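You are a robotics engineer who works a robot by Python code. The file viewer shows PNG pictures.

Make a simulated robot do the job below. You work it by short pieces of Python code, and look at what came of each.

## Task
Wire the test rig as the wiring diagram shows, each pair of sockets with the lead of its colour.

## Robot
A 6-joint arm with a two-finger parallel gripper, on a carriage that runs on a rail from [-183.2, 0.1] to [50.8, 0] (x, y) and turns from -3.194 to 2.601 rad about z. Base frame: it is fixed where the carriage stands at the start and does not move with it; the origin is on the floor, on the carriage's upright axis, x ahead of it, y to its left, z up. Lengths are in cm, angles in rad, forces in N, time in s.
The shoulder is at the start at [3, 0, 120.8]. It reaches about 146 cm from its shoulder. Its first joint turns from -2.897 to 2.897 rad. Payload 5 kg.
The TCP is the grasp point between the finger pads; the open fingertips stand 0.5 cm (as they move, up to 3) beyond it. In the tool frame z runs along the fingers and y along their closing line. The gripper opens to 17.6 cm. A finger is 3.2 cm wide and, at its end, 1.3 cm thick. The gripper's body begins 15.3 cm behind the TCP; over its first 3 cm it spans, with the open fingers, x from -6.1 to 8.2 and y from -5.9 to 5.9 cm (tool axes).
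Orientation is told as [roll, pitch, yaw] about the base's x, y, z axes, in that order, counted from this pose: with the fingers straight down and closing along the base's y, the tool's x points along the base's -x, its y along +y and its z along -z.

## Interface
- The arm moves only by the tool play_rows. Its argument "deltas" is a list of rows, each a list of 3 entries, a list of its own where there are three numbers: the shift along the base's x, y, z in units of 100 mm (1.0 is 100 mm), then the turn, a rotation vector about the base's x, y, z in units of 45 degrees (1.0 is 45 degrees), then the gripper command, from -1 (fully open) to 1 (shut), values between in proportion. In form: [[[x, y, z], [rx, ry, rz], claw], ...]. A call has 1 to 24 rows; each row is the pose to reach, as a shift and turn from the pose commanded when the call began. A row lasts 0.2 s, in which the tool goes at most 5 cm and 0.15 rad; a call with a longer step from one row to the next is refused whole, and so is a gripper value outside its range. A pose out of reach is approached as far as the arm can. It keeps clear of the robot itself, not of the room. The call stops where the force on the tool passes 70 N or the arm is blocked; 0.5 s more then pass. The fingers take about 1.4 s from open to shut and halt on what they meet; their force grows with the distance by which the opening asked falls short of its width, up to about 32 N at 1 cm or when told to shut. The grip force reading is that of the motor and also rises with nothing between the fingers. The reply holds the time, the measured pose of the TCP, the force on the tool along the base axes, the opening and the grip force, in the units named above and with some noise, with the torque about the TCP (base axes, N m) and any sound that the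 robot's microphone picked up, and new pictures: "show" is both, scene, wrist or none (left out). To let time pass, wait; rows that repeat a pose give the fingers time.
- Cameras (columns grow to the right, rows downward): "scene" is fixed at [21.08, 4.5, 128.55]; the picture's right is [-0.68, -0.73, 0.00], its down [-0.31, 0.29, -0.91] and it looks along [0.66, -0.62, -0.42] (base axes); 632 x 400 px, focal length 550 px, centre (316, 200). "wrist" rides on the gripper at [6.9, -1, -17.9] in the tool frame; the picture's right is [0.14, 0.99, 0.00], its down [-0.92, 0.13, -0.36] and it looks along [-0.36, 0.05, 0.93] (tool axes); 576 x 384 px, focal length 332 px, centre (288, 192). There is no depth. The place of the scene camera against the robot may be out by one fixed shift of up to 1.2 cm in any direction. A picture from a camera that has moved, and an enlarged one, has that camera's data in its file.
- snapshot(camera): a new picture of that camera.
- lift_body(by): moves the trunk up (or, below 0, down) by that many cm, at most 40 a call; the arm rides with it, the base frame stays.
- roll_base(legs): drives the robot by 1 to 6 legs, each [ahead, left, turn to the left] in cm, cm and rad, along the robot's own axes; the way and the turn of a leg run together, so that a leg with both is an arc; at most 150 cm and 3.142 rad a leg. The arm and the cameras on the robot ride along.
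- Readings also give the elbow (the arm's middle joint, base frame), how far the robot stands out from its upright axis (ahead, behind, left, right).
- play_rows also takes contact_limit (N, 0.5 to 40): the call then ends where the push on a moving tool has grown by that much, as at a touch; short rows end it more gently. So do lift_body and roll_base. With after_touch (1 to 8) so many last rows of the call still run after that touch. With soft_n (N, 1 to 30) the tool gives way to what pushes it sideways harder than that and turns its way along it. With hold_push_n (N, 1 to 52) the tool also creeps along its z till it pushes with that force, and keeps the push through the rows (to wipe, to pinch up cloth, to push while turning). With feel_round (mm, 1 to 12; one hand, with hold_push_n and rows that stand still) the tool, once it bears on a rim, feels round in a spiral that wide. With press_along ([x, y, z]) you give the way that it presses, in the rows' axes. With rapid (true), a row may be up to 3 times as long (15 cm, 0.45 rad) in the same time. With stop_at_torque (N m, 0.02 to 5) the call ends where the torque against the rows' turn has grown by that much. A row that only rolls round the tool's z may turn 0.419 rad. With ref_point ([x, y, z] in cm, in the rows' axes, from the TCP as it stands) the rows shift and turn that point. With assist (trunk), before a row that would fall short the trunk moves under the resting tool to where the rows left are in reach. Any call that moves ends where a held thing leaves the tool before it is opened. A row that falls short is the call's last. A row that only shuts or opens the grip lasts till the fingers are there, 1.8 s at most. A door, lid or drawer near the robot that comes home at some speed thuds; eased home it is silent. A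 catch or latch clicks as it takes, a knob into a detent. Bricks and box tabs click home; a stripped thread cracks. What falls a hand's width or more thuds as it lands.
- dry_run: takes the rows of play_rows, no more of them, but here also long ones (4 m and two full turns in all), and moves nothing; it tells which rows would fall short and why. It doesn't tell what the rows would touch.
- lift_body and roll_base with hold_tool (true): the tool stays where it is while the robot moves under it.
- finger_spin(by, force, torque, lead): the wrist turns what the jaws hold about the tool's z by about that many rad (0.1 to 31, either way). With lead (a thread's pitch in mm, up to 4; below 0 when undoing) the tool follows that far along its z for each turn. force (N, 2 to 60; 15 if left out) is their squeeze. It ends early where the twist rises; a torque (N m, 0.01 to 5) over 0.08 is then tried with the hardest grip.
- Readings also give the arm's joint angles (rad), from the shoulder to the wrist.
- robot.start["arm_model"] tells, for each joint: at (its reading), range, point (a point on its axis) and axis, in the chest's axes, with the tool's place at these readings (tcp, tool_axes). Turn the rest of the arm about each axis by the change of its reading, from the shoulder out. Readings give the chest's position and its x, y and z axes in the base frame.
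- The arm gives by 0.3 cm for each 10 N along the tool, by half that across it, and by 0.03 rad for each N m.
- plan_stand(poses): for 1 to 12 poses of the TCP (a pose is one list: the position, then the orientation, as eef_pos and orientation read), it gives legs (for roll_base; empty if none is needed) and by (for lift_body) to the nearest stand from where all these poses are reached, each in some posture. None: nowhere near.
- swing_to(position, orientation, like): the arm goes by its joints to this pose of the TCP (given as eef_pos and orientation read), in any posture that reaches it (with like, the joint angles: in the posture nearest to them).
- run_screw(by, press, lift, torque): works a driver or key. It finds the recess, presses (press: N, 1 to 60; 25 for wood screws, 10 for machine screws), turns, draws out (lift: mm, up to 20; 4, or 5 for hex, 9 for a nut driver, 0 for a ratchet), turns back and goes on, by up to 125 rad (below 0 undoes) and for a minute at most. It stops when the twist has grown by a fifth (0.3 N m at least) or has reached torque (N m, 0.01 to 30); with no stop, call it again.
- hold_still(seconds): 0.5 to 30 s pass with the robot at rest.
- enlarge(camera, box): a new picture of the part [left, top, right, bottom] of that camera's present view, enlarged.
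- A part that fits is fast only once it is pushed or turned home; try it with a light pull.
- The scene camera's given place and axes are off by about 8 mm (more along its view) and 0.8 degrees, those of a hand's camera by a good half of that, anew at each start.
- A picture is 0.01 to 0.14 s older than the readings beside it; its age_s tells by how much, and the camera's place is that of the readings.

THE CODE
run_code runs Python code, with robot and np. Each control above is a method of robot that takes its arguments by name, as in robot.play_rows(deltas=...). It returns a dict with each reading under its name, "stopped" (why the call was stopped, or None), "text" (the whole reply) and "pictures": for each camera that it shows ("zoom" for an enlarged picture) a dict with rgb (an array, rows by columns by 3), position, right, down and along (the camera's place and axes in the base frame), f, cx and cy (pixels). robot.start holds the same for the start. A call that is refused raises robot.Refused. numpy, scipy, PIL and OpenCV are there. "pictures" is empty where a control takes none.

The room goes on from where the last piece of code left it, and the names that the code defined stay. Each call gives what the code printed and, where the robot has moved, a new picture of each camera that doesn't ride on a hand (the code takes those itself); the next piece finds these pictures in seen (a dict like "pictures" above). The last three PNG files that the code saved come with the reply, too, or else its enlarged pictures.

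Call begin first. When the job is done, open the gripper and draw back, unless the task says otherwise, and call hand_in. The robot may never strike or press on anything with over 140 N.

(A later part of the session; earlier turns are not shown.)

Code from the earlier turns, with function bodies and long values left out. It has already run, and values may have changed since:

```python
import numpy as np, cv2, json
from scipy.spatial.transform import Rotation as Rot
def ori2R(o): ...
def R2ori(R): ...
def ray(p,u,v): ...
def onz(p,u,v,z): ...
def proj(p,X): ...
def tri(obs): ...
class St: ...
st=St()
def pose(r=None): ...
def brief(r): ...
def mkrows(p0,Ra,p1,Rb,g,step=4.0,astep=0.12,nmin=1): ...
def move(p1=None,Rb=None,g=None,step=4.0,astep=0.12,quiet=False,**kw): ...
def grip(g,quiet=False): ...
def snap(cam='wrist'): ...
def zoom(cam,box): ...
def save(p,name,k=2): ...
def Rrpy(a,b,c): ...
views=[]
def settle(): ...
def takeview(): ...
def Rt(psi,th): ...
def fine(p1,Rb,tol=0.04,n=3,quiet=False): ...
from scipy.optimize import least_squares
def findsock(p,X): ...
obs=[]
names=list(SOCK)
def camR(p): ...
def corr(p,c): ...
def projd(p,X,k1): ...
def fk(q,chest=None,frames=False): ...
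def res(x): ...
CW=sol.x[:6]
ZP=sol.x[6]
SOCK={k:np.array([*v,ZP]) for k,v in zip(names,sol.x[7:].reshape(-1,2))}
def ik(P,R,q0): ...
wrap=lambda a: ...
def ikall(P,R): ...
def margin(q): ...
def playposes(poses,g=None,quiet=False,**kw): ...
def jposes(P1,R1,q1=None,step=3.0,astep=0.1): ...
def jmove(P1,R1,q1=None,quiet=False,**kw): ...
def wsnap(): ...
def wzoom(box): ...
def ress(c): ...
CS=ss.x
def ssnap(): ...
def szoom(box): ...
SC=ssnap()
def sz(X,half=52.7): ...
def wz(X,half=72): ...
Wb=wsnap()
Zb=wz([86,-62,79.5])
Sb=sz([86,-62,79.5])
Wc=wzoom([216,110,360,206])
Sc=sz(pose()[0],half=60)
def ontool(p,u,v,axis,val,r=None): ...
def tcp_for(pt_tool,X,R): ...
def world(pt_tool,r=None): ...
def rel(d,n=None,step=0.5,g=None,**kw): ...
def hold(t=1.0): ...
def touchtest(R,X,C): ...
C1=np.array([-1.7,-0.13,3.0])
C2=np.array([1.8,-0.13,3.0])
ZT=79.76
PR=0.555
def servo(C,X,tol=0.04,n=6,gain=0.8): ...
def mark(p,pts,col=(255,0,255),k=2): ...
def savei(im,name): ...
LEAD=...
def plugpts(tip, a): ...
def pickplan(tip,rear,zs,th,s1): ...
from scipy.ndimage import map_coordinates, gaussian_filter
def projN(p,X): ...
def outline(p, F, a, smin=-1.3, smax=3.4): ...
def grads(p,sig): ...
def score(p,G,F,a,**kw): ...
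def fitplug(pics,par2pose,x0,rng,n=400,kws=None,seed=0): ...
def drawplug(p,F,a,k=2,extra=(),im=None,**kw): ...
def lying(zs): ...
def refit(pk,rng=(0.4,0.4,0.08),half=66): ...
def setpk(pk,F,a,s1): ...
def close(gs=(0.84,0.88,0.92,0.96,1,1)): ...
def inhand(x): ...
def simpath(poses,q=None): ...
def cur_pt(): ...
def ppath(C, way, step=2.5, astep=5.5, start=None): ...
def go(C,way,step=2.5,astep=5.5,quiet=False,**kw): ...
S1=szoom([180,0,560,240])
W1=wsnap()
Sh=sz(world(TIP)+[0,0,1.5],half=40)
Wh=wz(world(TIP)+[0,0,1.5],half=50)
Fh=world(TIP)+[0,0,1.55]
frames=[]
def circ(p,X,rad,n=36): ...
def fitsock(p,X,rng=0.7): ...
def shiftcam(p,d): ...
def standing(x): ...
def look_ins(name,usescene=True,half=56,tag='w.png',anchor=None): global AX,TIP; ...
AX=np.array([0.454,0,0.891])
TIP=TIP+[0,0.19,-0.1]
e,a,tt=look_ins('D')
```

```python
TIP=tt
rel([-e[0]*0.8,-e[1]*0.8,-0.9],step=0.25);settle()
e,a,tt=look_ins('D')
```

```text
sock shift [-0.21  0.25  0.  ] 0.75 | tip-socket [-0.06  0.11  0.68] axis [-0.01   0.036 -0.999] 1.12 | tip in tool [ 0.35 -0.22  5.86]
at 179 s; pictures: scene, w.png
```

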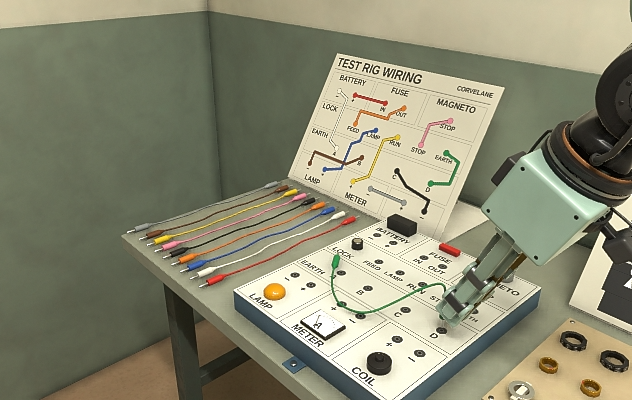

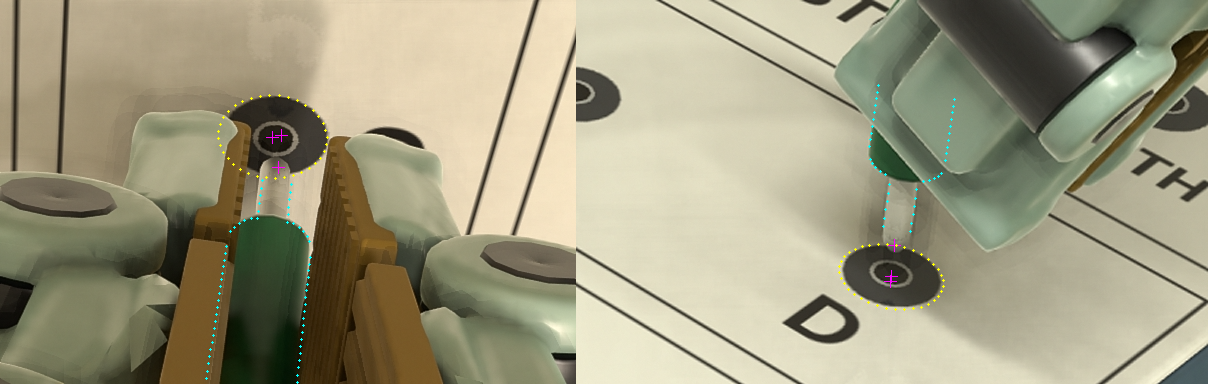

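```python
TIP=np.array([0.3,-0.12,5.88])
f0=hold(1)
rel([0.02,-0.04,-0.3],step=0.15);settle()
for i in range(14):
    r=rel([0,0,-0.15],n=1,contact_limit=12); f=hold(0.5)-f0
    print(i,(world(TIP)-SOCK['D']).round(2),f.round(1),st.last['ft_torque'],r['stopped'],[l for l in r['text'].split('\n') if 'sound' in l or 'hear' in l or 'click' in l])
    if f[2]>9: break
def both(X,hw=56,hs=36,tag='w.png'):
    savei(np.hstack([wz(X,half=hw)['rgb'][:384],sz(X,half=hs)['rgb'][:384]]),tag)
both(SOCK['D']+[0,0,1])
```

```text
0 [ 0.37 -0.14  0.22] [ 0.4 -0.2 -0.2] [0.0, 0.0, 0.05] None []
1 [ 0.38 -0.14 -0.01] [ 0.3  0.2 -0.2] [-0.01, 0.01, 0.02] None []
2 [ 0.19 -0.17 -0.08] [-0.1  0.4  0.3] [0.01, -0.02, 0.0] None []
3 [ 0.28 -0.2  -0.15] [-0.  -0.1  0.9] [-0.01, -0.03, 0.01] None []
4 [ 0.34 -0.09 -0.34] [ 0.3 -0.4  2.6] [-0.01, -0.09, -0.03] None []
5 [ 0.28 -0.07 -0.54] [ 0.9 -0.   2.2] [0.02, -0.06, 0.03] None []
6 [ 0.16 -0.14 -0.56] [ 0.6 -0.1  1.7] [-0.03, -0.06, -0.01] None []
7 [ 0.23 -0.14 -0.75] [0.6 0.2 2.6] [-0.02, -0.06, -0.03] None []
8 [ 0.31 -0.09 -0.87] [ 0.6 -0.2  4.1] [0.0, -0.14, 0.02] None []
9 [ 0.26 -0.26 -0.84] [ 0.1 -0.2  6.5] [0.01, -0.16, 0.0] None []
10 [ 0.26 -0.19 -1.  ] [-0.7  1.3  7.7] [0.01, -0.18, 0.02] None []
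11 [ 0.22 -0.1  -1.24] [ 0.3 -0.2  6.1] [-0.18, -0.3, -0.1] None []
12 [ 0.22 -0.18 -1.39] [-0.8  1.   7.2] [0.0, -0.12, 0.0] None ['heard: snap']
13 [ 0.29 -0.09 -1.49] [-0.8  0.9  8.6] [0.06, -0.23, 0.06] None []
at 196 s; pictures: scene, w.png
```

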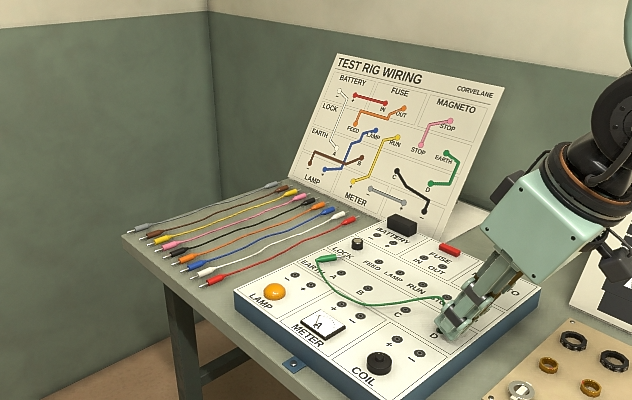

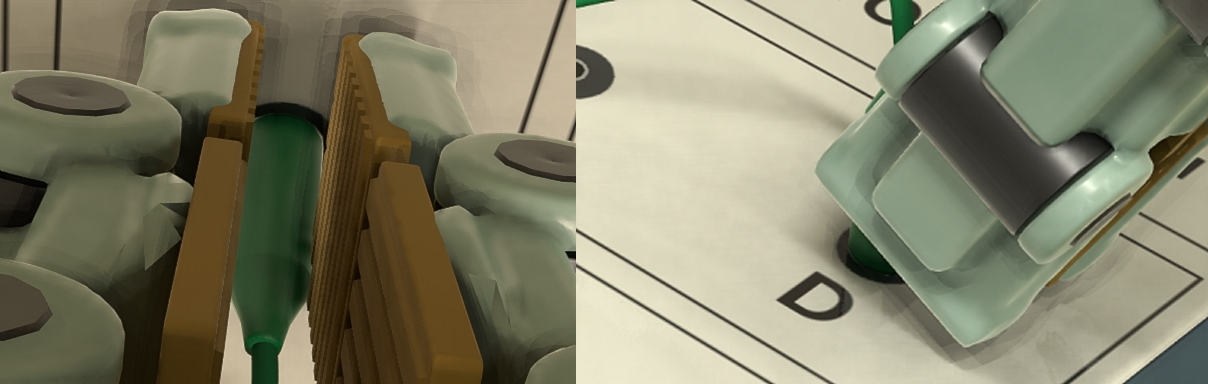

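```python
def heard(r): return [l for l in r['text'].split('\n') if 'heard' in l]
for i in range(3):
    r=rel([0,0,-0.1],n=1); f=hold(0.5)-f0
    print(i,(world(TIP)-SOCK['D']).round(2),f.round(1),world(C2).round(2),heard(r))
    if f[2]>13: break
for i in range(10):
    r=rel([0,0,0.1],n=1); f=hold(0.5)-f0
    print('up',(world(TIP)-SOCK['D']).round(2),f.round(1),heard(r))
    if f[2]<-1.5: break
r=rel([0,0,-0.2],n=2); print(hold(0.5)-f0)
grip(0.76);settle()
P,R=pose(); rel(-R[:,2]*5,step=0.7);settle(); rel(-R[:,2]*7+[0,0,3],step=1.5);settle()
both(SOCK['D']+[0,0,2],hw=72,hs=53)
```

```text
0 [ 0.3  -0.12 -1.49] [-0.7  1.6  9.1] [ 50.39 -46.48  83.65] []
1 [ 0.3  -0.13 -1.5 ] [-0.7  1.9 12.3] [ 50.39 -46.48  83.64] []
2 [ 0.3  -0.13 -1.49] [-0.7  2.7 14.9] [ 50.39 -46.48  83.64] []
up [ 0.3  -0.13 -1.49] [-0.8  2.1 14.6] []
up [ 0.29 -0.12 -1.5 ] [-0.4  1.8  9.6] []
up [ 0.29 -0.12 -1.5 ] [-0.6  1.9 10.1] []
up [ 0.3  -0.11 -1.49] [-0.6  1.5  6.8] []
up [ 0.3  -0.11 -1.5 ] [1.  0.  3.1] []
up [ 0.29 -0.11 -1.5 ] [ 0.7 -0.2  0.6] []
up [ 0.28 -0.1  -1.49] [ 0.4 -0.3 -2.5] []
[-0.17  1.15  2.26]
pos [50.6, -46.33, 87.16] ori [0.007, -0.475, -0.005] F [-0.3, -0.4, 0.6] T [-0.02, -0.01, 0.0] w 2.11 gf 0.1 stop None
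at 212 s; pictures: scene, w.png
```

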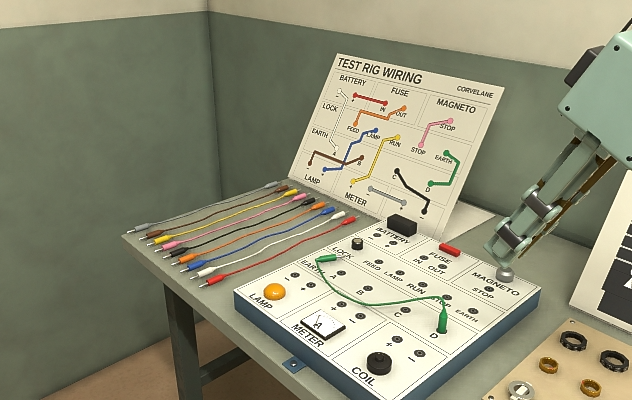

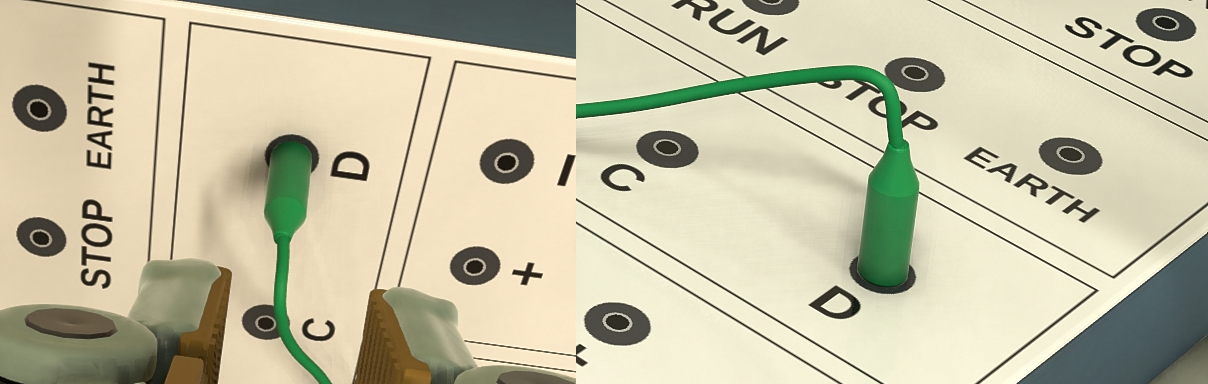

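```python
go(C1,[([55,-46,102],-180,0),([70,-44,97],-110,25)])
w=wsnap(); save(w,'w.png',1.5); Sx=sz([73,-48,84]); save(Sx,'z1.png',1)
```

```text
at [ 70.03 -43.97  96.96] [-109.9   25. ] [0.408, 0.733, 0.0, 1.784, -0.691, 0.723, -1.08] w 2.09 F [-0.05, 0.13, 0.1]
at 217 s; pictures: scene, w.png, z1.png
```

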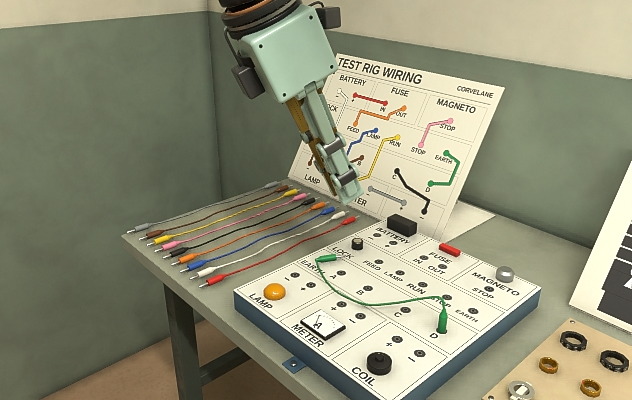

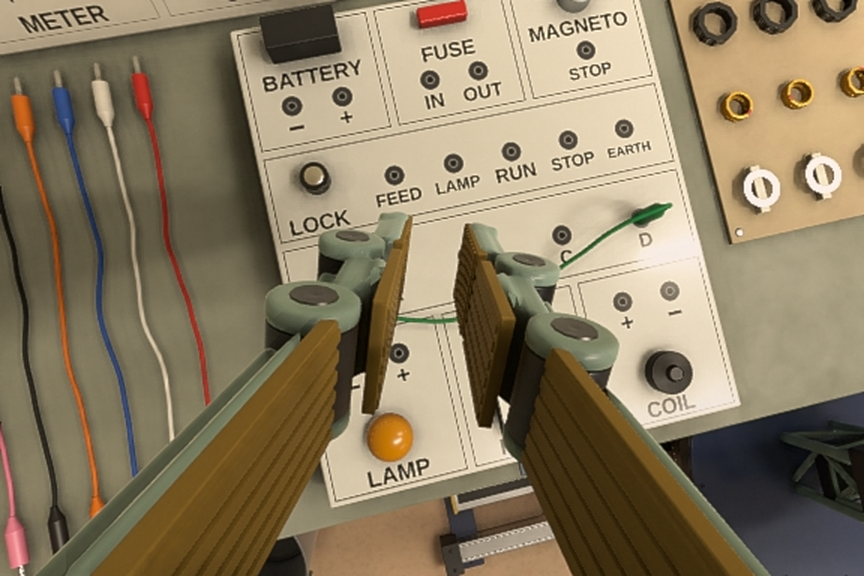

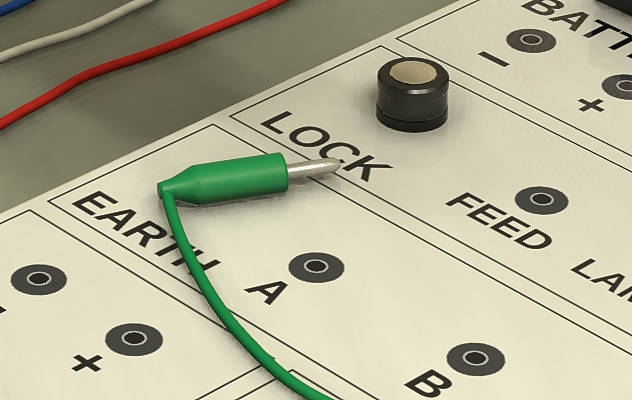

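```python
def locate(p,tip_px,rear_px,zs,rng=(0.3,0.3,0.12)):
    t=onz(p,*tip_px,zs+PR);r_=onz(p,*rear_px,zs+PR);a=(t-r_)/np.linalg.norm(t-r_);F=(t+r_)/2+a*0.93
    x,sc=fitplug([p],lying(zs),[F[0],F[1],np.arctan2(a[1],a[0])],rng); F,a=lying(zs)(x)
    print('len',np.linalg.norm(t-r_).round(2),'F',F.round(2),'yaw',np.degrees(x[2]).round(1),'score',round(sc,2))
    return F,a
F,a=locate(Sx,(340,164),(160,190),ZP)
print([onz(Sx,u,v,ZP+0.3).round(1) for u,v in[(175,225),(200,280),(245,345),(320,398)]])
def mkpk(F,a,zs,th=63,s1=1.9):
    pk=dict(zs=zs,th=th,s1=s1);setpk(pk,F,a,s1);pk['psi']=np.degrees(np.arctan2(a[1],a[0]));return pk
def near(psi):
    c=cur_pt()[0]; return psi+360*np.round((c-psi)/360)
pk=mkpk(F,a,ZP,th=62)
go(C1,[(pk['X']+[0,0,8],near(pk['psi']),pk['th']),(pk['X']+[0,0,2.0],near(pk['psi']),pk['th'])])
F,a,im=refit(pk,half=90); setpk(pk,F,a,1.9); print(pk['X']-world(C1))
savei(np.hstack([im,sz(F)['rgb'][:384]]),'w.png')
```

```text
len 5.02 F [ 74.78 -48.51  83.83] yaw -115.4 score 0.94
[array([ 75.1, -44.9,  83.6]), array([ 72.8, -43.6,  83.6]), array([ 69.9, -42.4,  83.6]), array([ 67.1, -42.2,  83.6])]
at [ 75.57 -46.72  85.44] [-115.3   62.1] [0.211, 1.154, 0.0, 1.485, -1.133, 1.253, -0.517] w 2.12 F [-0.17, 0.45, 0.15]
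refit shift [-0.24 -0.    0.  ] yaw -116.8 score 0.8
[-0.1669 -0.1068 -2.0496]
at 220 s; pictures: scene, w.png
```

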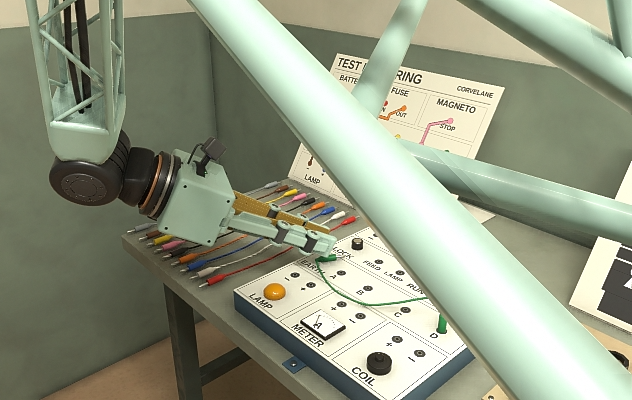

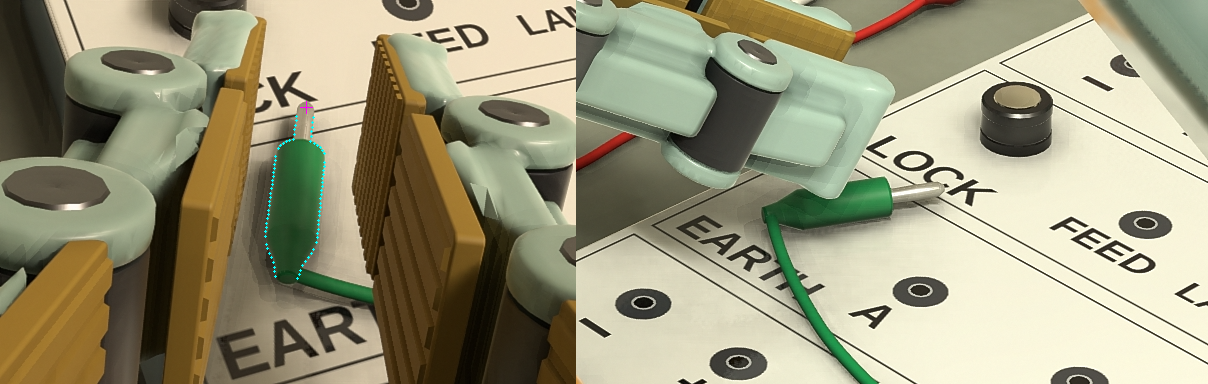

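```python
def pick(pk,dbg='w.png',yc=0.0):
    global TIP,AX
    ims=[]
    def err():
        F,a,im=refit(pk,half=66); setpk(pk,F,a,pk['s1']); ims.append(im); return pk['X']-world(C1*[1,0,1]+[0,yc-0.05,0])
    e=pk['X']-world(C1)
    rel([e[0]*.8,e[1]*.8,e[2]+1.3],step=0.3); settle(); e=err()
    if np.linalg.norm(e[:2])>0.2:
        rel([e[0]*.6,e[1]*.6,-0.1],step=0.3); settle(); e=err()
    print('err before descent',e.round(2))
    f0=hold(0.5)
    r=rel([e[0]*.4,e[1]*.4,e[2]+0.4],step=0.2,contact_limit=4)
    if not r['stopped']: r=rel([0,0,-0.8],step=0.08,contact_limit=3.5)
    f=hold(0.5); e=err(); print('touch',r['stopped'] is not None,(f-f0).round(1),'err',e.round(2))
    savei(np.hstack(ims[-2:]),dbg)
    if e[2]<-0.22: print('TOUCHED HIGH'); return False
    along=e@pk['a']; lat=e-along*pk['a']; lat[2]=0
    d=(pk['a']*along*0.8 if abs(along)>0.1 else 0)+(lat*0.4 if np.linalg.norm(lat)>0.2 else 0)
    if np.linalg.norm(d)>0:
        rel(d+np.array([0,0,0.05]),n=2); settle(); e=err(); print('after trim',e.round(2))
    else: rel([0,0,0.04],n=1); settle()
    P,R=pose(); AX=R.T@pk['a']; AX[1]=0; AX/=np.linalg.norm(AX); TIP=R.T@(pk['tip']-P); TIP[1]=-0.05; TIP=TIP+AX*0.1
    close(); print('TIP',TIP.round(2),'AX',AX.round(3))
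    ims.append(wz(world(TIP)-pk['a']*2,half=66)['rgb']); savei(np.hstack(ims[-2:]),dbg)
    return 0.85<st.last['gripper_width']<1.15
ok=pick(pk); print(ok)
if ok:
    rel([-1,0,6],step=0.8);settle(); print(brief(st.last))
```

```text
refit shift [ 0.02 -0.07  0.  ] yaw -116.5 score 0.8
err before descent [ 0.09 -0.05 -1.26]
refit shift [-0.04  0.1   0.  ] yaw -116.4 score 0.73
touch True [ 0.4 -0.1  0.2] err [-0.14  0.1  -0.07]
pos [76.27, -45.2, 86.37] ori [0.001, 1.082, 1.126] F [-0.5, 0.4, 0.4] T [-0.04, -0.02, -0.03] w 0.97 gf 31.6 stop None [ 0.23 -0.28 -0.05]
TIP [ 0.28 -0.05  5.94] AX [0.47  0.    0.883]
True
pos [75.32, -45.08, 92.38] ori [0.0, 1.085, 1.129] F [0.0, 0.2, 0.0] T [0.0, 0.0, -0.01] w 0.97 gf 30.8 stop None
at 231 s; pictures: scene, w.png
```

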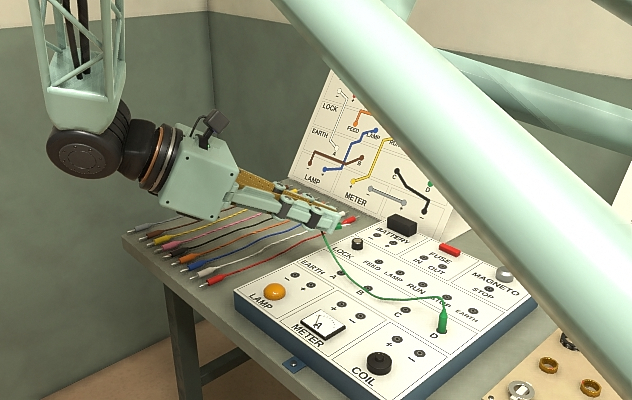

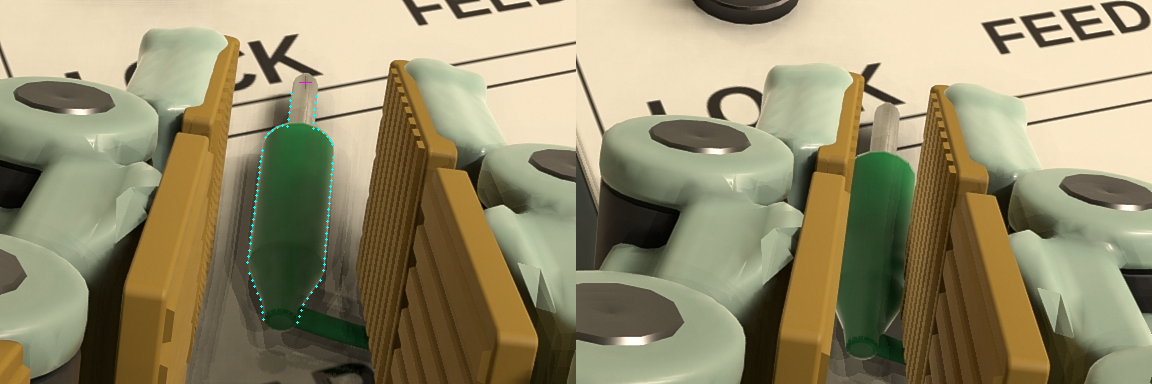

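```python
def thv(): return -np.degrees(np.arctan2(AX[0],AX[2]))
X=SOCK['EARTH']; th=thv(); print(th)
def strip(frames,name='z1.png',k=.6): savei(np.hstack([cv2.resize(f,None,fx=k,fy=k,interpolation=cv2.INTER_AREA) for f in frames]),name)
frames=[]
for way in([([66,-48,97],-100,30),([56,-50,101],-50,0),([50,-51,100],0,th)],[([46,-52,94],0,th)],[([48,-53,89],0,th),(X+[0,0,2.0],0,th)]):
    go(TIP,way,step=1.5); frames.append(szoom([280,130,632,400])['rgb'])
strip(frames,k=.75)
e,a,tt=look_ins('EARTH')
```

```text
-28.005535426241195
Traceback (most recent call last):
  File "code29", line 6, in <module>
    go(TIP,way,step=1.5); frames.append(szoom([280,130,632,400])['rgb'])
    ~~^^^^^^^^^^^^^^^^^^
  File "code20", line 25, in go
    assert sm['ok'] and sm['jump']<0.6,sm
           ^^^^^^^^^^^^^^^^^^^^^^^^^^^
AssertionError: {'ok': np.False_, 'margin': np.float64(-0.62), 'jump': np.float64(0.26), 'min6': np.float64(0.41), 'q': array([ 0.66,  0.74,  0.  ,  1.64, -0.32,  1.18, -3.62])}
at 231 s; pictures: none, as the robot has not moved
```

```python
for k in('EARTH','B'):
  print(k)
  for psi in range(-180,180,30):
    R=Rt(psi,-28);a_=ikall(tcp_for(TIP,SOCK[k],R),R)
    R=Rt(psi,62);b_=ikall(tcp_for(C1,SOCK[k]+[5,0,0],R),R)
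    print(psi,[q[4:].round(1).tolist() for q in a_],'| pick',[q[3:].round(1).tolist() for q in b_][:1])
for ps in(-45,-55,-65):
    print(simpath(ppath(TIP,[([66,-48,97],-100,30),([56,-50,101],-80,0),([50,-51,100],ps,th),([46,-52,94],ps,th),(X+[0,0,-1.5],ps,th)])))
```

```text
EARTH
-180 [[1.8, 0.4, -2.8], [-1.4, -0.4, 0.4]] | pick [[1.0, -0.5, 1.8, -0.4]]
-150 [[1.0, 0.6, -2.5], [-2.1, -0.6, 0.6]] | pick [[1.4, -0.8, 1.4, -0.4]]
-120 [[0.6, 0.8, -2.6], [-2.6, -0.8, 0.6]] | pick [[1.8, -1.3, 1.1, -0.2]]
-90 [[0.3, 1.0, -2.8], [-2.8, -1.0, 0.4]] | pick [[2.2, -2.0, 1.1, 0.1]]
-60 [[0.1, 1.2, -3.0], [-3.1, -1.2, 0.1]] | pick [[2.4, -2.7, 1.4, 0.2]]
-30 [[-0.1, 1.2, 3.0], [3.0, -1.2, -0.2]] | pick [[2.4, 2.8, 1.4, -0.2]]
0 [[-0.3, 1.0, 2.7], [2.8, -1.0, -0.4]] | pick [[2.2, 2.0, 1.1, -0.1]]
30 [[-0.6, 0.8, 2.5], [2.5, -0.8, -0.6]] | pick [[1.8, 1.3, 1.1, 0.2]]
60 [[-1.1, 0.6, 2.5], [2.1, -0.6, -0.6]] | pick [[1.4, 0.8, 1.4, 0.4]]
90 [[-1.9, 0.4, 2.8], [1.2, -0.4, -0.3]] | pick [[1.0, 0.5, 1.8, 0.4]]
120 [[-2.8, 0.4, 3.1], [0.3, -0.4, -0.0]] | pick [[0.7, 0.2, 2.0, 0.2]]
150 [[2.7, 0.4, -3.1], [-0.4, -0.4, 0.1]] | pick [[0.7, -0.2, 2.0, -0.2]]
B
-180 [[1.9, 0.4, -2.7], [-1.2, -0.4, 0.5]] | pick [[0.5, -0.5, 2.1, -0.5]]
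-150 [[1.1, 0.5, -2.4], [-2.0, -0.5, 0.7]] | pick [[1.1, -0.7, 1.6, -0.5]]
-120 [[0.7, 0.8, -2.4], [-2.5, -0.8, 0.7]] | pick [[1.5, -1.1, 1.3, -0.4]]
-90 [[0.4, 1.1, -2.6], [-2.8, -1.1, 0.5]] | pick [[1.9, -1.7, 1.1, -0.1]]
-60 [[0.2, 1.2, -2.9], [-3.0, -1.2, 0.2]] | pick [[2.2, -2.5, 1.2, 0.1]]
-30 [[-0.0, 1.3, 3.1], [3.1, -1.3, -0.1]] | pick [[2.3, 3.0, 1.3, -0.0]]
0 [[-0.3, 1.2, 2.8], [2.9, -1.2, -0.4]] | pick [[2.2, 2.3, 1.1, -0.1]]
30 [[-0.5, 1.0, 2.5], [2.7, -1.0, -0.6]] | pick [[1.8, 1.5, 1.1, 0.3]]
60 [[-0.8, 0.7, 2.4], [2.3, -0.7, -0.8]] | pick [[1.4, 1.0, 1.4, 0.5]]
90 [[-1.4, 0.5, 2.5], [1.8, -0.5, -0.7]] | pick [[0.9, 0.6, 1.8, 0.5]]
120 [[-2.4, 0.3, 2.9], [0.8, -0.3, -0.3]] | pick []
150 [[2.9, 0.3, -3.1], [-0.2, -0.3, 0.1]] | pick []
{'ok': np.False_, 'margin': np.float64(-0.19), 'jump': np.float64(0.26), 'min6': np.float64(0.5), 'q': array([ 0.82,  1.03,  0.  ,  1.45, -0.02,  1.16, -3.16])}
{'ok': np.False_, 'margin': np.float64(-0.1), 'jump': np.float64(0.26), 'min6': np.float64(0.5), 'q': array([ 0.85,  1.02,  0.  ,  1.45,  0.06,  1.15, -3.07])}
{'ok': np.False_, 'margin': np.float64(0.0), 'jump': np.float64(0.26), 'min6': np.float64(0.5), 'q': array([ 0.89,  1.02,  0.  ,  1.47,  0.13,  1.14, -2.98])}
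at 231 s; pictures: none, as the robot has not moved
```

```python
def onx(p,u,v,x):
    o,d=ray(p,u,v); return o+d*(x-o[0])/d[0]
bl=onz(SC,288,177.5,ZT); tl=onx(SC,338,54,bl[0]-0.15); tr=onz(SC,505,86,tl[2]); print(bl,tl,tr)
sb=onz(SC,570,304,ZT); print(sb, onx(SC,632,170,sb[0]))
w=corr(views[3][1],CW); print('neighbour board',onz(w,719-576,410-384,ZT+.5),onz(w,719-576,617-384,ZT+.5),'sign',onz(w,734-576,642-384,ZT))
w=corr(views[0][1],CW); print('panel',[onz(w,u,v,ZP).round(1) for u,v in[(158,1),(430,42),(376,247),(155,219)]])
for nm,(u,v) in dict(lamp=(359,217),lock=(236,210),coil=(394,79),meter=(375,154),bat=(167,195),fuse=(170,125),mag=(171,44)).items(): print(nm,onz(w,u,v,ZP+1).round(1))
```

```text
[112.2175 -70.2251  79.76  ] [112.0675 -85.7484 106.1461] [ 70.2917 -86.4861 106.1461]
[ 45.5561 -69.9863  79.76  ] [ 45.5561 -82.8021  98.2852]
neighbour board [ 44.4355 -42.4185  80.26  ] [ 43.9677 -65.8655  80.26  ] sign [ 45.6219 -69.6168  79.76  ]
panel [array([ 48.9, -65.5,  83.3]), array([ 48.9, -31.7,  83.3]), array([ 78.8, -31.6,  83.3]), array([ 78.4, -66.2,  83.3])]
lamp [ 73.6 -35.7  84.3]
lock [ 74.8 -54.   84.3]
coil [ 53.8 -35.4  84.3]
meter [ 63.8 -35.6  84.3]
bat [ 73.7 -64.1  84.3]
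fuse [ 63.5 -63.7  84.3]
mag [ 53.5 -63.6  84.3]
at 231 s; pictures: none, as the robot has not moved
```

```python
def boxpts(x,y,z,d=2.0):
    g=[np.linspace(a,b,max(2,int(np.ceil((b-a)/d))+1)) for a,b in(x,y,z)]
    return np.array(np.meshgrid(*g)).reshape(3,-1).T
BODY=np.vstack([boxpts((-4.4,4.4),(-5.9,5.9),(-25,-15.3)),boxpts((4.4,8.4),(-2.5,2.5),(-22,-15.3)),boxpts((-6.5,-4.4),(-2.5,2.5),(-23,-16.5)),boxpts((-1.9,1.9),(-4.6,4.6),(-15.3,-6),1.0)])
def fingerpts(w): 
    h=w/2
    out=[boxpts((-1.7,1.7),(h,h+1.3),(0.5,3.0),.4),boxpts((-1.8,1.8),(h,h+2.4),(-6,0.5),.5)]
    out=np.vstack(out); return np.vstack([out,out*[1,-1,1]])
def dbox(Pn,lo,hi):
    d=np.maximum(np.array(lo)-Pn,Pn-np.array(hi)); return np.linalg.norm(np.clip(d,0,None),axis=1)+np.minimum(d.max(1),0)
nb=np.array([0,-15.7,26.4]);nb/=np.linalg.norm(nb);Bm=np.array([[1,0,0],nb,np.cross([1,0,0],nb)])
DONE={'D':'green'}
COMP=dict(lamp=((72,-37.4,83),(75.3,-34.1,85.6)),lock=((73.7,-55.1,83),(75.9,-52.9,85.3)),coil=((52.2,-37,83),(55.4,-33.8,85.8)),meter=((61.2,-37.6,83),(66.4,-33.6,84.3)),bat=((71.2,-65.4,83),(76.2,-62.8,85.6)),fuse=((61.6,-64.4,83),(65.4,-63,84.4)),mag=((52.2,-64.9,83),(54.8,-62.3,85.2)))
def envd(Pn,surf=True,skip=()):
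    L=(Pn-[0,-70.3,79.76])@Bm.T
    D=dict(board=dbox(L,(70.3,0,-1),(112.3,31,1)),sign=dbox(L,(0,0,-1),(45.6,40,1)),wally=Pn[:,1]+92,wallx=118-Pn[:,0])
    if surf: D.update(table=dbox(Pn,(-50,-92,74),(113,-29.5,ZT)),panel=dbox(Pn,(48.7,-66.2,70),(78.8,-31.6,ZP)),parts=dbox(Pn,(10,-66,70),(44.5,-42,82.5)))
    for k,(lo,hi) in COMP.items(): D[k]=dbox(Pn,lo,hi)
    for k in DONE:
        if k in skip: continue
        X=SOCK[k]; D[k]=np.hypot(np.clip(np.linalg.norm(Pn[:,:2]-X[:2],axis=1)-0.555,0,None),np.clip(Pn[:,2]-ZP-3.4,0,None))
    return D
def clear(P,R,q,w=2.1,skip=()):
    out=[]
    for k,v in envd(P+BODY@R.T,skip=skip).items(): out.append((v.min(),'body-'+k))
    for k,v in envd(P+fingerpts(w)@R.T,surf=False,skip=skip).items(): out.append((v.min(),'finger-'+k))
    pts=fk(q,frames=True)[2]; sp=np.array([P-R[:,2]*27,P-R[:,2]*33.3]+[pts[5]+(pts[3]-pts[5])*t for t in(.15,.3,.5,.7,1)]); rad=np.array([5.5,8.5,7.5,7.5,7.5,7.5,9])
    for k,v in envd(sp,skip=skip).items(): out.append(((v-rad).min(),'arm-'+k))
    return out
def simpath(poses,q=None,w=None,skip=()):
    q=np.array(st.last['joint angles'] if q is None else q,float);mm=9;mj=0;m6=9;cl={}
    w=st.last['gripper_width'] if w is None else w
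    for P,R in poses:
        q2,ok=ik(P,R,q); 
        if not ok: return dict(ok=False,why='ik')
        mj=max(mj,np.abs(q2-q).max());q=q2;mm=min(mm,margin(q));m6=min(m6,abs(q[5]))
        for d,k in clear(P,R,q,w,skip): cl[k]=min(cl.get(k,99),d)
    near_={k:round(float(d),1) for k,d in cl.items() if d<(1.2 if k.startswith('finger') else 3.5)}
    okc=all(d>(0.1 if k.startswith('finger') else 1.0) for k,d in cl.items())
    return dict(ok=bool(mm>0.03 and okc),margin=round(float(mm),2),jump=round(float(mj),2),min6=round(float(m6),2),q=q.round(2),near=near_)
ps=-90
ways=([([66,-48,97],-100,30),([56,-50,101],-90,0),([50,-51,100],ps,th)],[([45,-52,95],ps,th)],[([47,-53,90],ps,th),(X+[0,0,2.0],ps,th)])
print(simpath(ppath(TIP,sum(ways,[])+[(X+[0,0,-1.5],ps,th)])))
frames=[]
for way in ways:
    go(TIP,way,step=1.5); frames.append(szoom([280,130,632,400])['rgb'])
strip(frames,k=.75)
e,a,tt=look_ins('EARTH')
```

```text
{'ok': True, 'margin': 0.22, 'jump': 0.26, 'min6': 0.54, 'q': array([ 0.97,  0.98,  0.  ,  1.56,  0.32,  1.03, -2.76]), 'near': {}}
at [ 49.74 -51.06 100.04] [-90.1 -28.1] [0.977, 0.749, 0.0, 1.62, 0.286, 1.204, -2.709] w 0.97 F [-0.06, 0.26, -0.17]
at [ 45.02 -51.96  94.86] [-90.2 -28.1] [1.031, 0.784, 0.0, 1.686, 0.274, 1.117, -2.777] w 0.97 F [-0.15, 0.06, 0.04]
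at [ 52.39 -53.15  85.49] [-90. -28.] [0.965, 0.942, 0.0, 1.564, 0.309, 1.068, -2.747] w 0.97 F [-0.16, 0.0, 0.04]
sock shift [ 0.03 -0.36  0.  ] 0.75 | tip-socket [-0.06 -0.59  2.02] axis [-0.04   0.034 -0.999] 1.39 | tip in tool [0.53 0.14 6.02]
at 241 s; pictures: scene, z1.png, w.png
```

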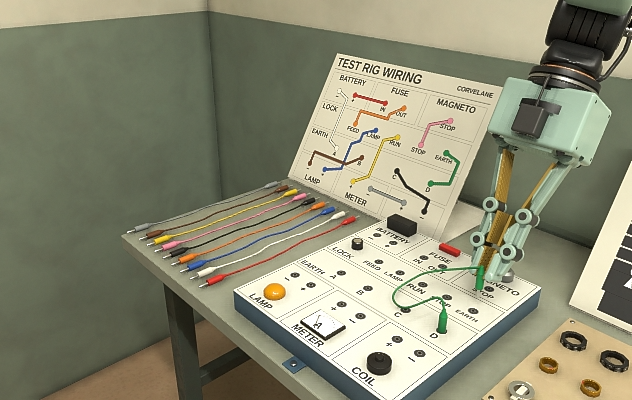

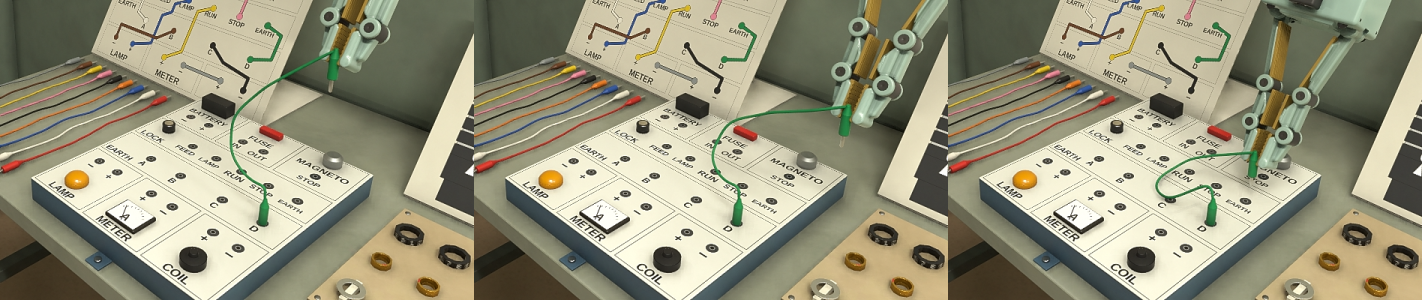

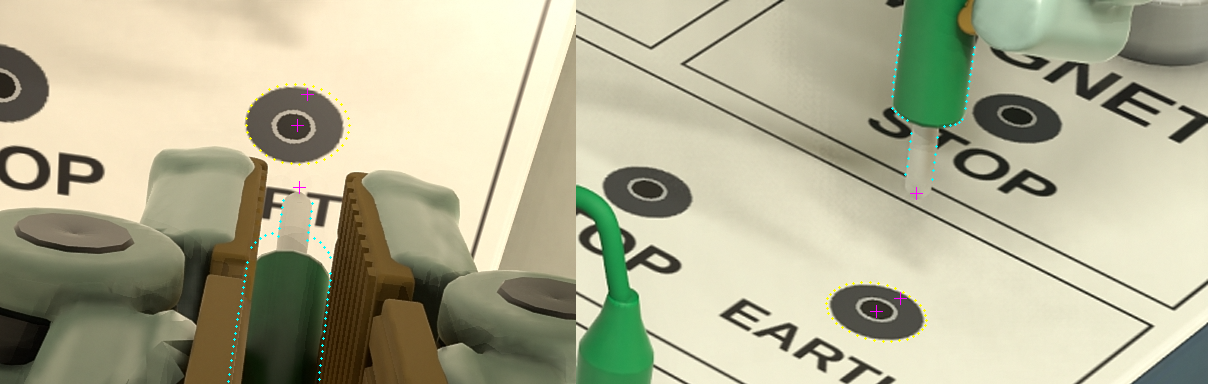

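```python
takeview()
frames=[]
ps=-90
for way in([(X+[-2,1,7],ps,th),([42,-48,90],ps,th)],[([34,-47,88.5],ps,th)],[([38,-50,86.5],ps,th)],[([45,-53,86.3],ps,th)],[(X+[0,0,2.2],ps,th)]):
    sm=simpath(ppath(TIP,way)); print(sm)
    go(TIP,way,step=1.5); frames.append(szoom([332,170,632,400])['rgb']); takeview()
strip(frames,k=.62)
```

```text
{'ok': True, 'margin': 0.17, 'jump': 0.05, 'min6': 0.97, 'q': array([ 1.04,  0.79,  0.  ,  1.83,  0.29,  0.97, -2.83]), 'near': {}}
at [ 42.   -47.89  89.91] [-89.9 -28. ] [1.038, 0.792, 0.0, 1.827, 0.291, 0.97, -2.833] w 0.97 F [0.16, 0.1, 0.13]
{'ok': True, 'margin': 0.09, 'jump': 0.03, 'min6': 0.89, 'q': array([ 1.13,  0.77,  0.  ,  1.94,  0.26,  0.89, -2.91]), 'near': {}}
at [ 33.98 -47.13  88.56] [-90. -28.] [1.127, 0.771, 0.0, 1.939, 0.26, 0.894, -2.913] w 0.97 F [0.13, -0.14, -0.05]
{'ok': True, 'margin': 0.1, 'jump': 0.04, 'min6': 0.91, 'q': array([ 1.1 ,  0.83,  0.  ,  1.83,  0.27,  0.93, -2.88]), 'near': {}}
at [ 38.11 -49.96  86.4 ] [-90.  -28.3] [1.094, 0.838, 0.0, 1.831, 0.269, 0.935, -2.876] w 0.97 F [0.21, -0.08, -0.16]
{'ok': True, 'margin': 0.14, 'jump': 0.04, 'min6': 0.96, 'q': array([ 1.04,  0.89,  0.  ,  1.68,  0.28,  1.02, -2.81]), 'near': {}}
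at [ 44.9  -53.03  86.4 ] [-89.8 -28. ] [1.038, 0.888, 0.0, 1.679, 0.281, 1.021, -2.812] w 0.97 F [-0.19, -0.22, -0.19]
{'ok': True, 'margin': 0.21, 'jump': 0.04, 'min6': 1.04, 'q': array([ 0.97,  0.94,  0.  ,  1.57,  0.31,  1.07, -2.75]), 'near': {}}
at [ 52.17 -53.27  85.38] [-90.3 -27.7] [0.967, 0.939, 0.0, 1.573, 0.309, 1.059, -2.744] w 0.97 F [0.16, 0.14, -0.1]
at 255 s; pictures: scene, z1.png
```

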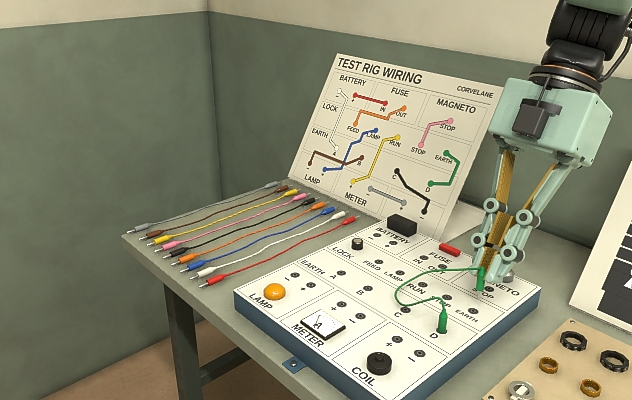

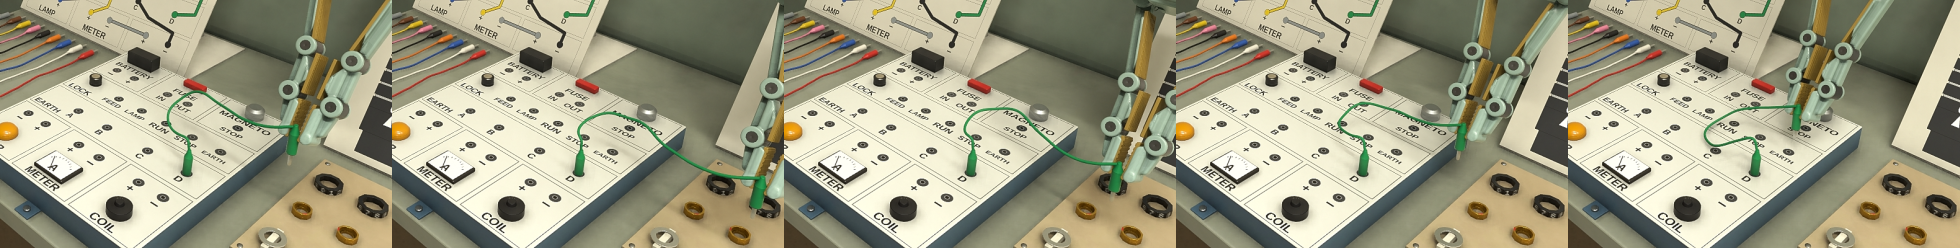

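```python
def collect(i):
    r,w=views[i]; wc=corr(w,CW); out=[]
    for k,X in SOCK.items():
        if (X-wc['position'])@wc['along']<5: continue
        b=findsock(wc,X)
        if b: out.append((i,k,b[1],b[2]))
    return out
obs2=list(obs)
for i in range(11,len(views)):
    o=collect(i); print(i,len(o),end='; '); obs2+=o
def calib(obs2,show=True):
    ids=sorted({o[0] for o in obs2})
    def res(x):
        c=x[:6];Z=x[6];Pp=x[7:47].reshape(-1,2);D=x[47:].reshape(-1,3)
        cams={i:shiftcam(corr(views[i][1],c),D[j]) for j,i in enumerate(ids)}
        return np.concatenate([(proj(cams[i],[*Pp[names.index(k)],Z])-uv)/0.15 for i,k,uv,_ in obs2]+[(D/[0.1,0.1,0.05]).ravel()])
    sol=least_squares(res,np.concatenate([CW,[ZP],np.array([SOCK[k][:2] for k in names]).ravel(),np.zeros(3*len(ids))]),loss='soft_l1',f_scale=2)
    if show:
        print(sol.x[:11],np.sqrt(np.mean(sol.fun**2)))
        for j,i in enumerate(ids): print(i,sol.x[47+3*j:50+3*j].round(2),views[i][0]['orientation'])
    return sol
sol=calib(obs2)
```

```text
11 12; 12 4; 13 1; 14 2; 15 7; 16 12; [ -0.1118   0.3016   1.1596   0.0009   0.0017  -0.0003  83.5373  53.7725 -59.3681  52.3873 -53.0763] 0.5265784611443921
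0 [-0.02  0.07  0.03] [0.001, 0.0, 0.001]
1 [0.   0.07 0.09] [-0.001, 0.0, 0.0]
2 [-0.02  0.01 -0.02] [-0.002, 0.0, -0.805]
3 [-0.05  0.02  0.03] [-0.003, -0.001, -1.566]
4 [-0.03  0.   -0.09] [0.003, -0.001, 0.797]
5 [-0.09 -0.    0.02] [0.003, 0.0, 1.573]
6 [ 0.1   0.01 -0.06] [-0.001, 0.698, 1.571]
7 [-0.04 -0.06  0.  ] [-0.001, 0.965, 1.569]
8 [0.04 0.01 0.01] [-0.002, -0.524, 0.0]
9 [ 0.01 -0.04  0.03] [0.007, -0.549, -0.556]
11 [ 0.11 -0.18  0.03] [0.0, -0.488, 1.572]
12 [ 0.07 -0.02 -0.01] [-0.002, -0.488, 1.572]
13 [ 0.06 -0.06 -0.  ] [-0.001, -0.487, 1.572]
14 [ 0.   -0.03 -0.02] [0.003, -0.494, 1.57]
15 [-0.15  0.08 -0.04] [0.001, -0.489, 1.573]
16 [ 0.    0.09 -0.02] [0.002, -0.484, 1.565]
at 255 s; pictures: none, as the robot has not moved
```

```python
def uncorr(p,c):
    Rn=camR(p); Rc=Rn@Rot.from_rotvec(c[3:6]).as_matrix().T; q=dict(p); q['position']=p['position']-Rc@c[:3]; q['right'],q['down'],q['along']=Rc.T; return q
CWo,CSo=CW.copy(),CS.copy()
CW=sol.x[:6].copy(); ZP=sol.x[6]; SOCK={k:np.array([*v,ZP]) for k,v in zip(names,sol.x[7:47].reshape(-1,2))}
ss=least_squares(ress,CS); CS=ss.x; print(CS,np.sqrt(np.mean(ss.fun**2))); SC=ssnap()
Wb2,Zb2,Wc2=[corr(uncorr(p,CWo),CW) for p in(Wb,Zb,Wc)]; Sb2,Sc2=[corr(uncorr(p,CSo),CS) for p in(Sb,Sc)]
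print(tri([(Zb2,797/2,373/2),(Sb2,740/2,403/2)]),tri([(Wb2,682/2,214/2),(Sb2,957/2,302/2)]),tri([(Zb2,810/2,105/2),(Sb2,893/2,333/2)]))
rr=dict(eef_pos=[70.05,-42.01,95.97],orientation=[0.008,0.788,1.575])
print('corners',ontool(Wc2,497/2,275/2,2,2.8,rr),ontool(Wc2,727/2,309/2,2,2.8,rr),ontool(Sc2,632/2,559/2,1,-0.865,rr))
zt=tri([(Zb2,797/2,373/2),(Sb2,740/2,403/2)])[0][2]; ZT=zt-PR; print('ZT',ZT,'ZP',ZP)
for nm,(u,v),(u2,v2) in [('red',(619,204),(610,298)),('white',(554,194),(540,289)),('blue',(488,184),(472,279)),('orange',(424,174),(401,269)),('black',(357,164),(330,258)),('pink',(292,154),(257,249)),('yellow',(224,144),(186,238)),('brown',(155,134),(112,227)),('grey',(79,131),(24,225))]:
    LEAD[nm]=(onz(Wb2,u/2,v/2,zt)[:2],onz(Wb2,u2/2,v2/2,zt)[:2])
print(LEAD['red'],LEAD['grey'])
def fitsock(p,X,rng=0.6):
    ppc=p['f']/np.linalg.norm(X-p['position']); lum=np.sqrt(p['rgb'].astype(float).mean(2))
    best=np.zeros(2)
    for sc,g in((0.035,np.arange(-rng,rng+.01,0.05)),(0.015,np.arange(-.06,.061,0.012))):
        sig=max(0.8,sc*ppc);gx=gaussian_filter(lum,sig,order=(0,1))*sig;gy=gaussian_filter(lum,sig,order=(1,0))*sig
        out=[]
        for dx in g:
            for dy in g:
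                tot=0
                for rad,sg,wt in((0.755,1,1),(0.32,-1,.6),(0.235,1,.6)):
                    A,N=circ(p,X+[best[0]+dx,best[1]+dy,0],rad,24);co=[A[:,1]-.5,A[:,0]-.5]
                    v=sg*(map_coordinates(gx,co,order=1)*N[:,0]+map_coordinates(gy,co,order=1)*N[:,1]); tot+=wt*np.mean(np.sqrt(np.clip(v,0,None)))
                out.append((tot,best[0]+dx,best[1]+dy))
        b=max(out);best=np.array(b[1:])
    return X+[*best,0],b[0]
def fit1(p,F0,a0,rng=0.45,**kw):
    v=F0-p['position'];v/=np.linalg.norm(v);n=np.cross(a0,v);n/=np.linalg.norm(n);m=np.cross(v,n)
    def f(x):
        a=a0+n*x[2];return F0+n*x[0]+m*x[1],a/np.linalg.norm(a)
    x,sc=fitplug([p],f,[0,0,0],[rng,rng,0.06],kws=[kw]); F,a=f(x); return F,a,sc,n,x[2]
PL=1.6
def look_ins(name,usescene=True,half=56,tag='w.png',anchor=None,quiet=False):
    X=SOCK[name]; tip=world(TIP); P,R=pose(); a0=R@AX
    w=wz((tip+X)/2+[0,0,0.8],half=half)
    Xa=X if anchor is None else SOCK[anchor]
    Xs,sc=fitsock(w,Xa); d=Xa-Xs; w=shiftcam(w,d)
    F0=tip+d-a0*PL
    Fw,aw,sw,nw,tw=fit1(w,F0,a0,rng=0.3)
    s_=sz((tip+X)/2+[0,0,1],half=36)
    Fs,as_,ssn,ns,ts=fit1(s_,Fw,a0,rng=0.35,smax=1.0)
    tipw=Fw+aw*PL; tips=Fs+as_*PL
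    # least squares: wrist ray (2 dof), scene lateral (1 dof), scene vertical (weak), prior
    A=[];b=[]
    vw=tipw-w['position'];vw/=np.linalg.norm(vw)
    for n_ in(nw,np.cross(vw,nw)): A.append(n_/0.03);b.append(n_@tipw/0.03)
    if usescene:
        vs=tips-s_['position'];vs/=np.linalg.norm(vs)
        A.append(ns/0.04);b.append(ns@tips/0.04); m=np.cross(vs,ns);A.append(m/0.12);b.append(m@tips/0.12)
    A.append(vw/0.15);b.append(vw@tipw/0.15)
    A=np.array(A);b=np.array(b);t2=np.linalg.lstsq(A,b,rcond=None)[0]; rs=A@t2-b
    im=[]
    for p,F,a,kw in((w,Fw,aw,{}),(s_,Fs,as_,dict(smax=1.0))):
        i_=drawplug(p,F,a,k=1,extra=[X,np.array([t2[0],t2[1],X[2]])],**kw)
        for u,v in circ(p,X,0.755)[0]: cv2.circle(i_,(int(u),int(v)),1,(255,255,0),-1)
        im.append(i_[:384])
    st.im=np.hstack(im); savei(st.im,tag)
    if not quiet: print('sock shift',d[:2].round(2),round(sc,2),'| tip-socket',(t2-X).round(2),'wrist only',(tipw-X).round(2),'res',rs.round(1),'tilt',round(tw,3),round(ts,3),'sc',round(sw,2),round(ssn,2),'| tool',(R.T@(t2-d-P)).round(2))
    return t2-X,R.T@(t2-d-P),np.abs(rs).max()
TIP=np.array([0.2,0,5.8])
e,tt,rs=look_ins('EARTH')
```

```text
[-0.5573 -0.9339  0.1418 -0.0048 -0.0021 -0.0061] 0.04198181436383181
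(array([ 83.7459, -62.0238,  80.3784]), [array([ 0.5, -1. ]), array([-0.6,  0.3])]) (array([ 83.7497, -67.0407,  80.3916]), [array([ 0.2, -0.3]), array([-0.8,  0.6])]) (array([ 83.7373, -65.4959,  80.3672]), [array([ 1.1, -2.1]), array([-1.2,  0.9])])
corners [ 1.6433 -0.9716  2.8   ] [1.6268 0.7739 2.8   ] [-1.3983 -0.865   2.9336]
ZT 79.82344478204736 ZP 83.53734259280525
(array([ 86.6455, -67.0428]), array([ 86.633 , -62.1068])) (array([110.1667, -66.6145]), array([110.3144, -61.6007]))
sock shift [-0.01  0.03] 1.89 | tip-socket [-0.31 -0.35  1.97] wrist only [-0.32 -0.27  1.88] res [ 0.2 -0.1  0.3  0.9 -0.8] tilt -0.028 0.013 sc 0.53 0.82 | tool [0.38 0.02 5.73]
at 255 s; pictures: w.png
```

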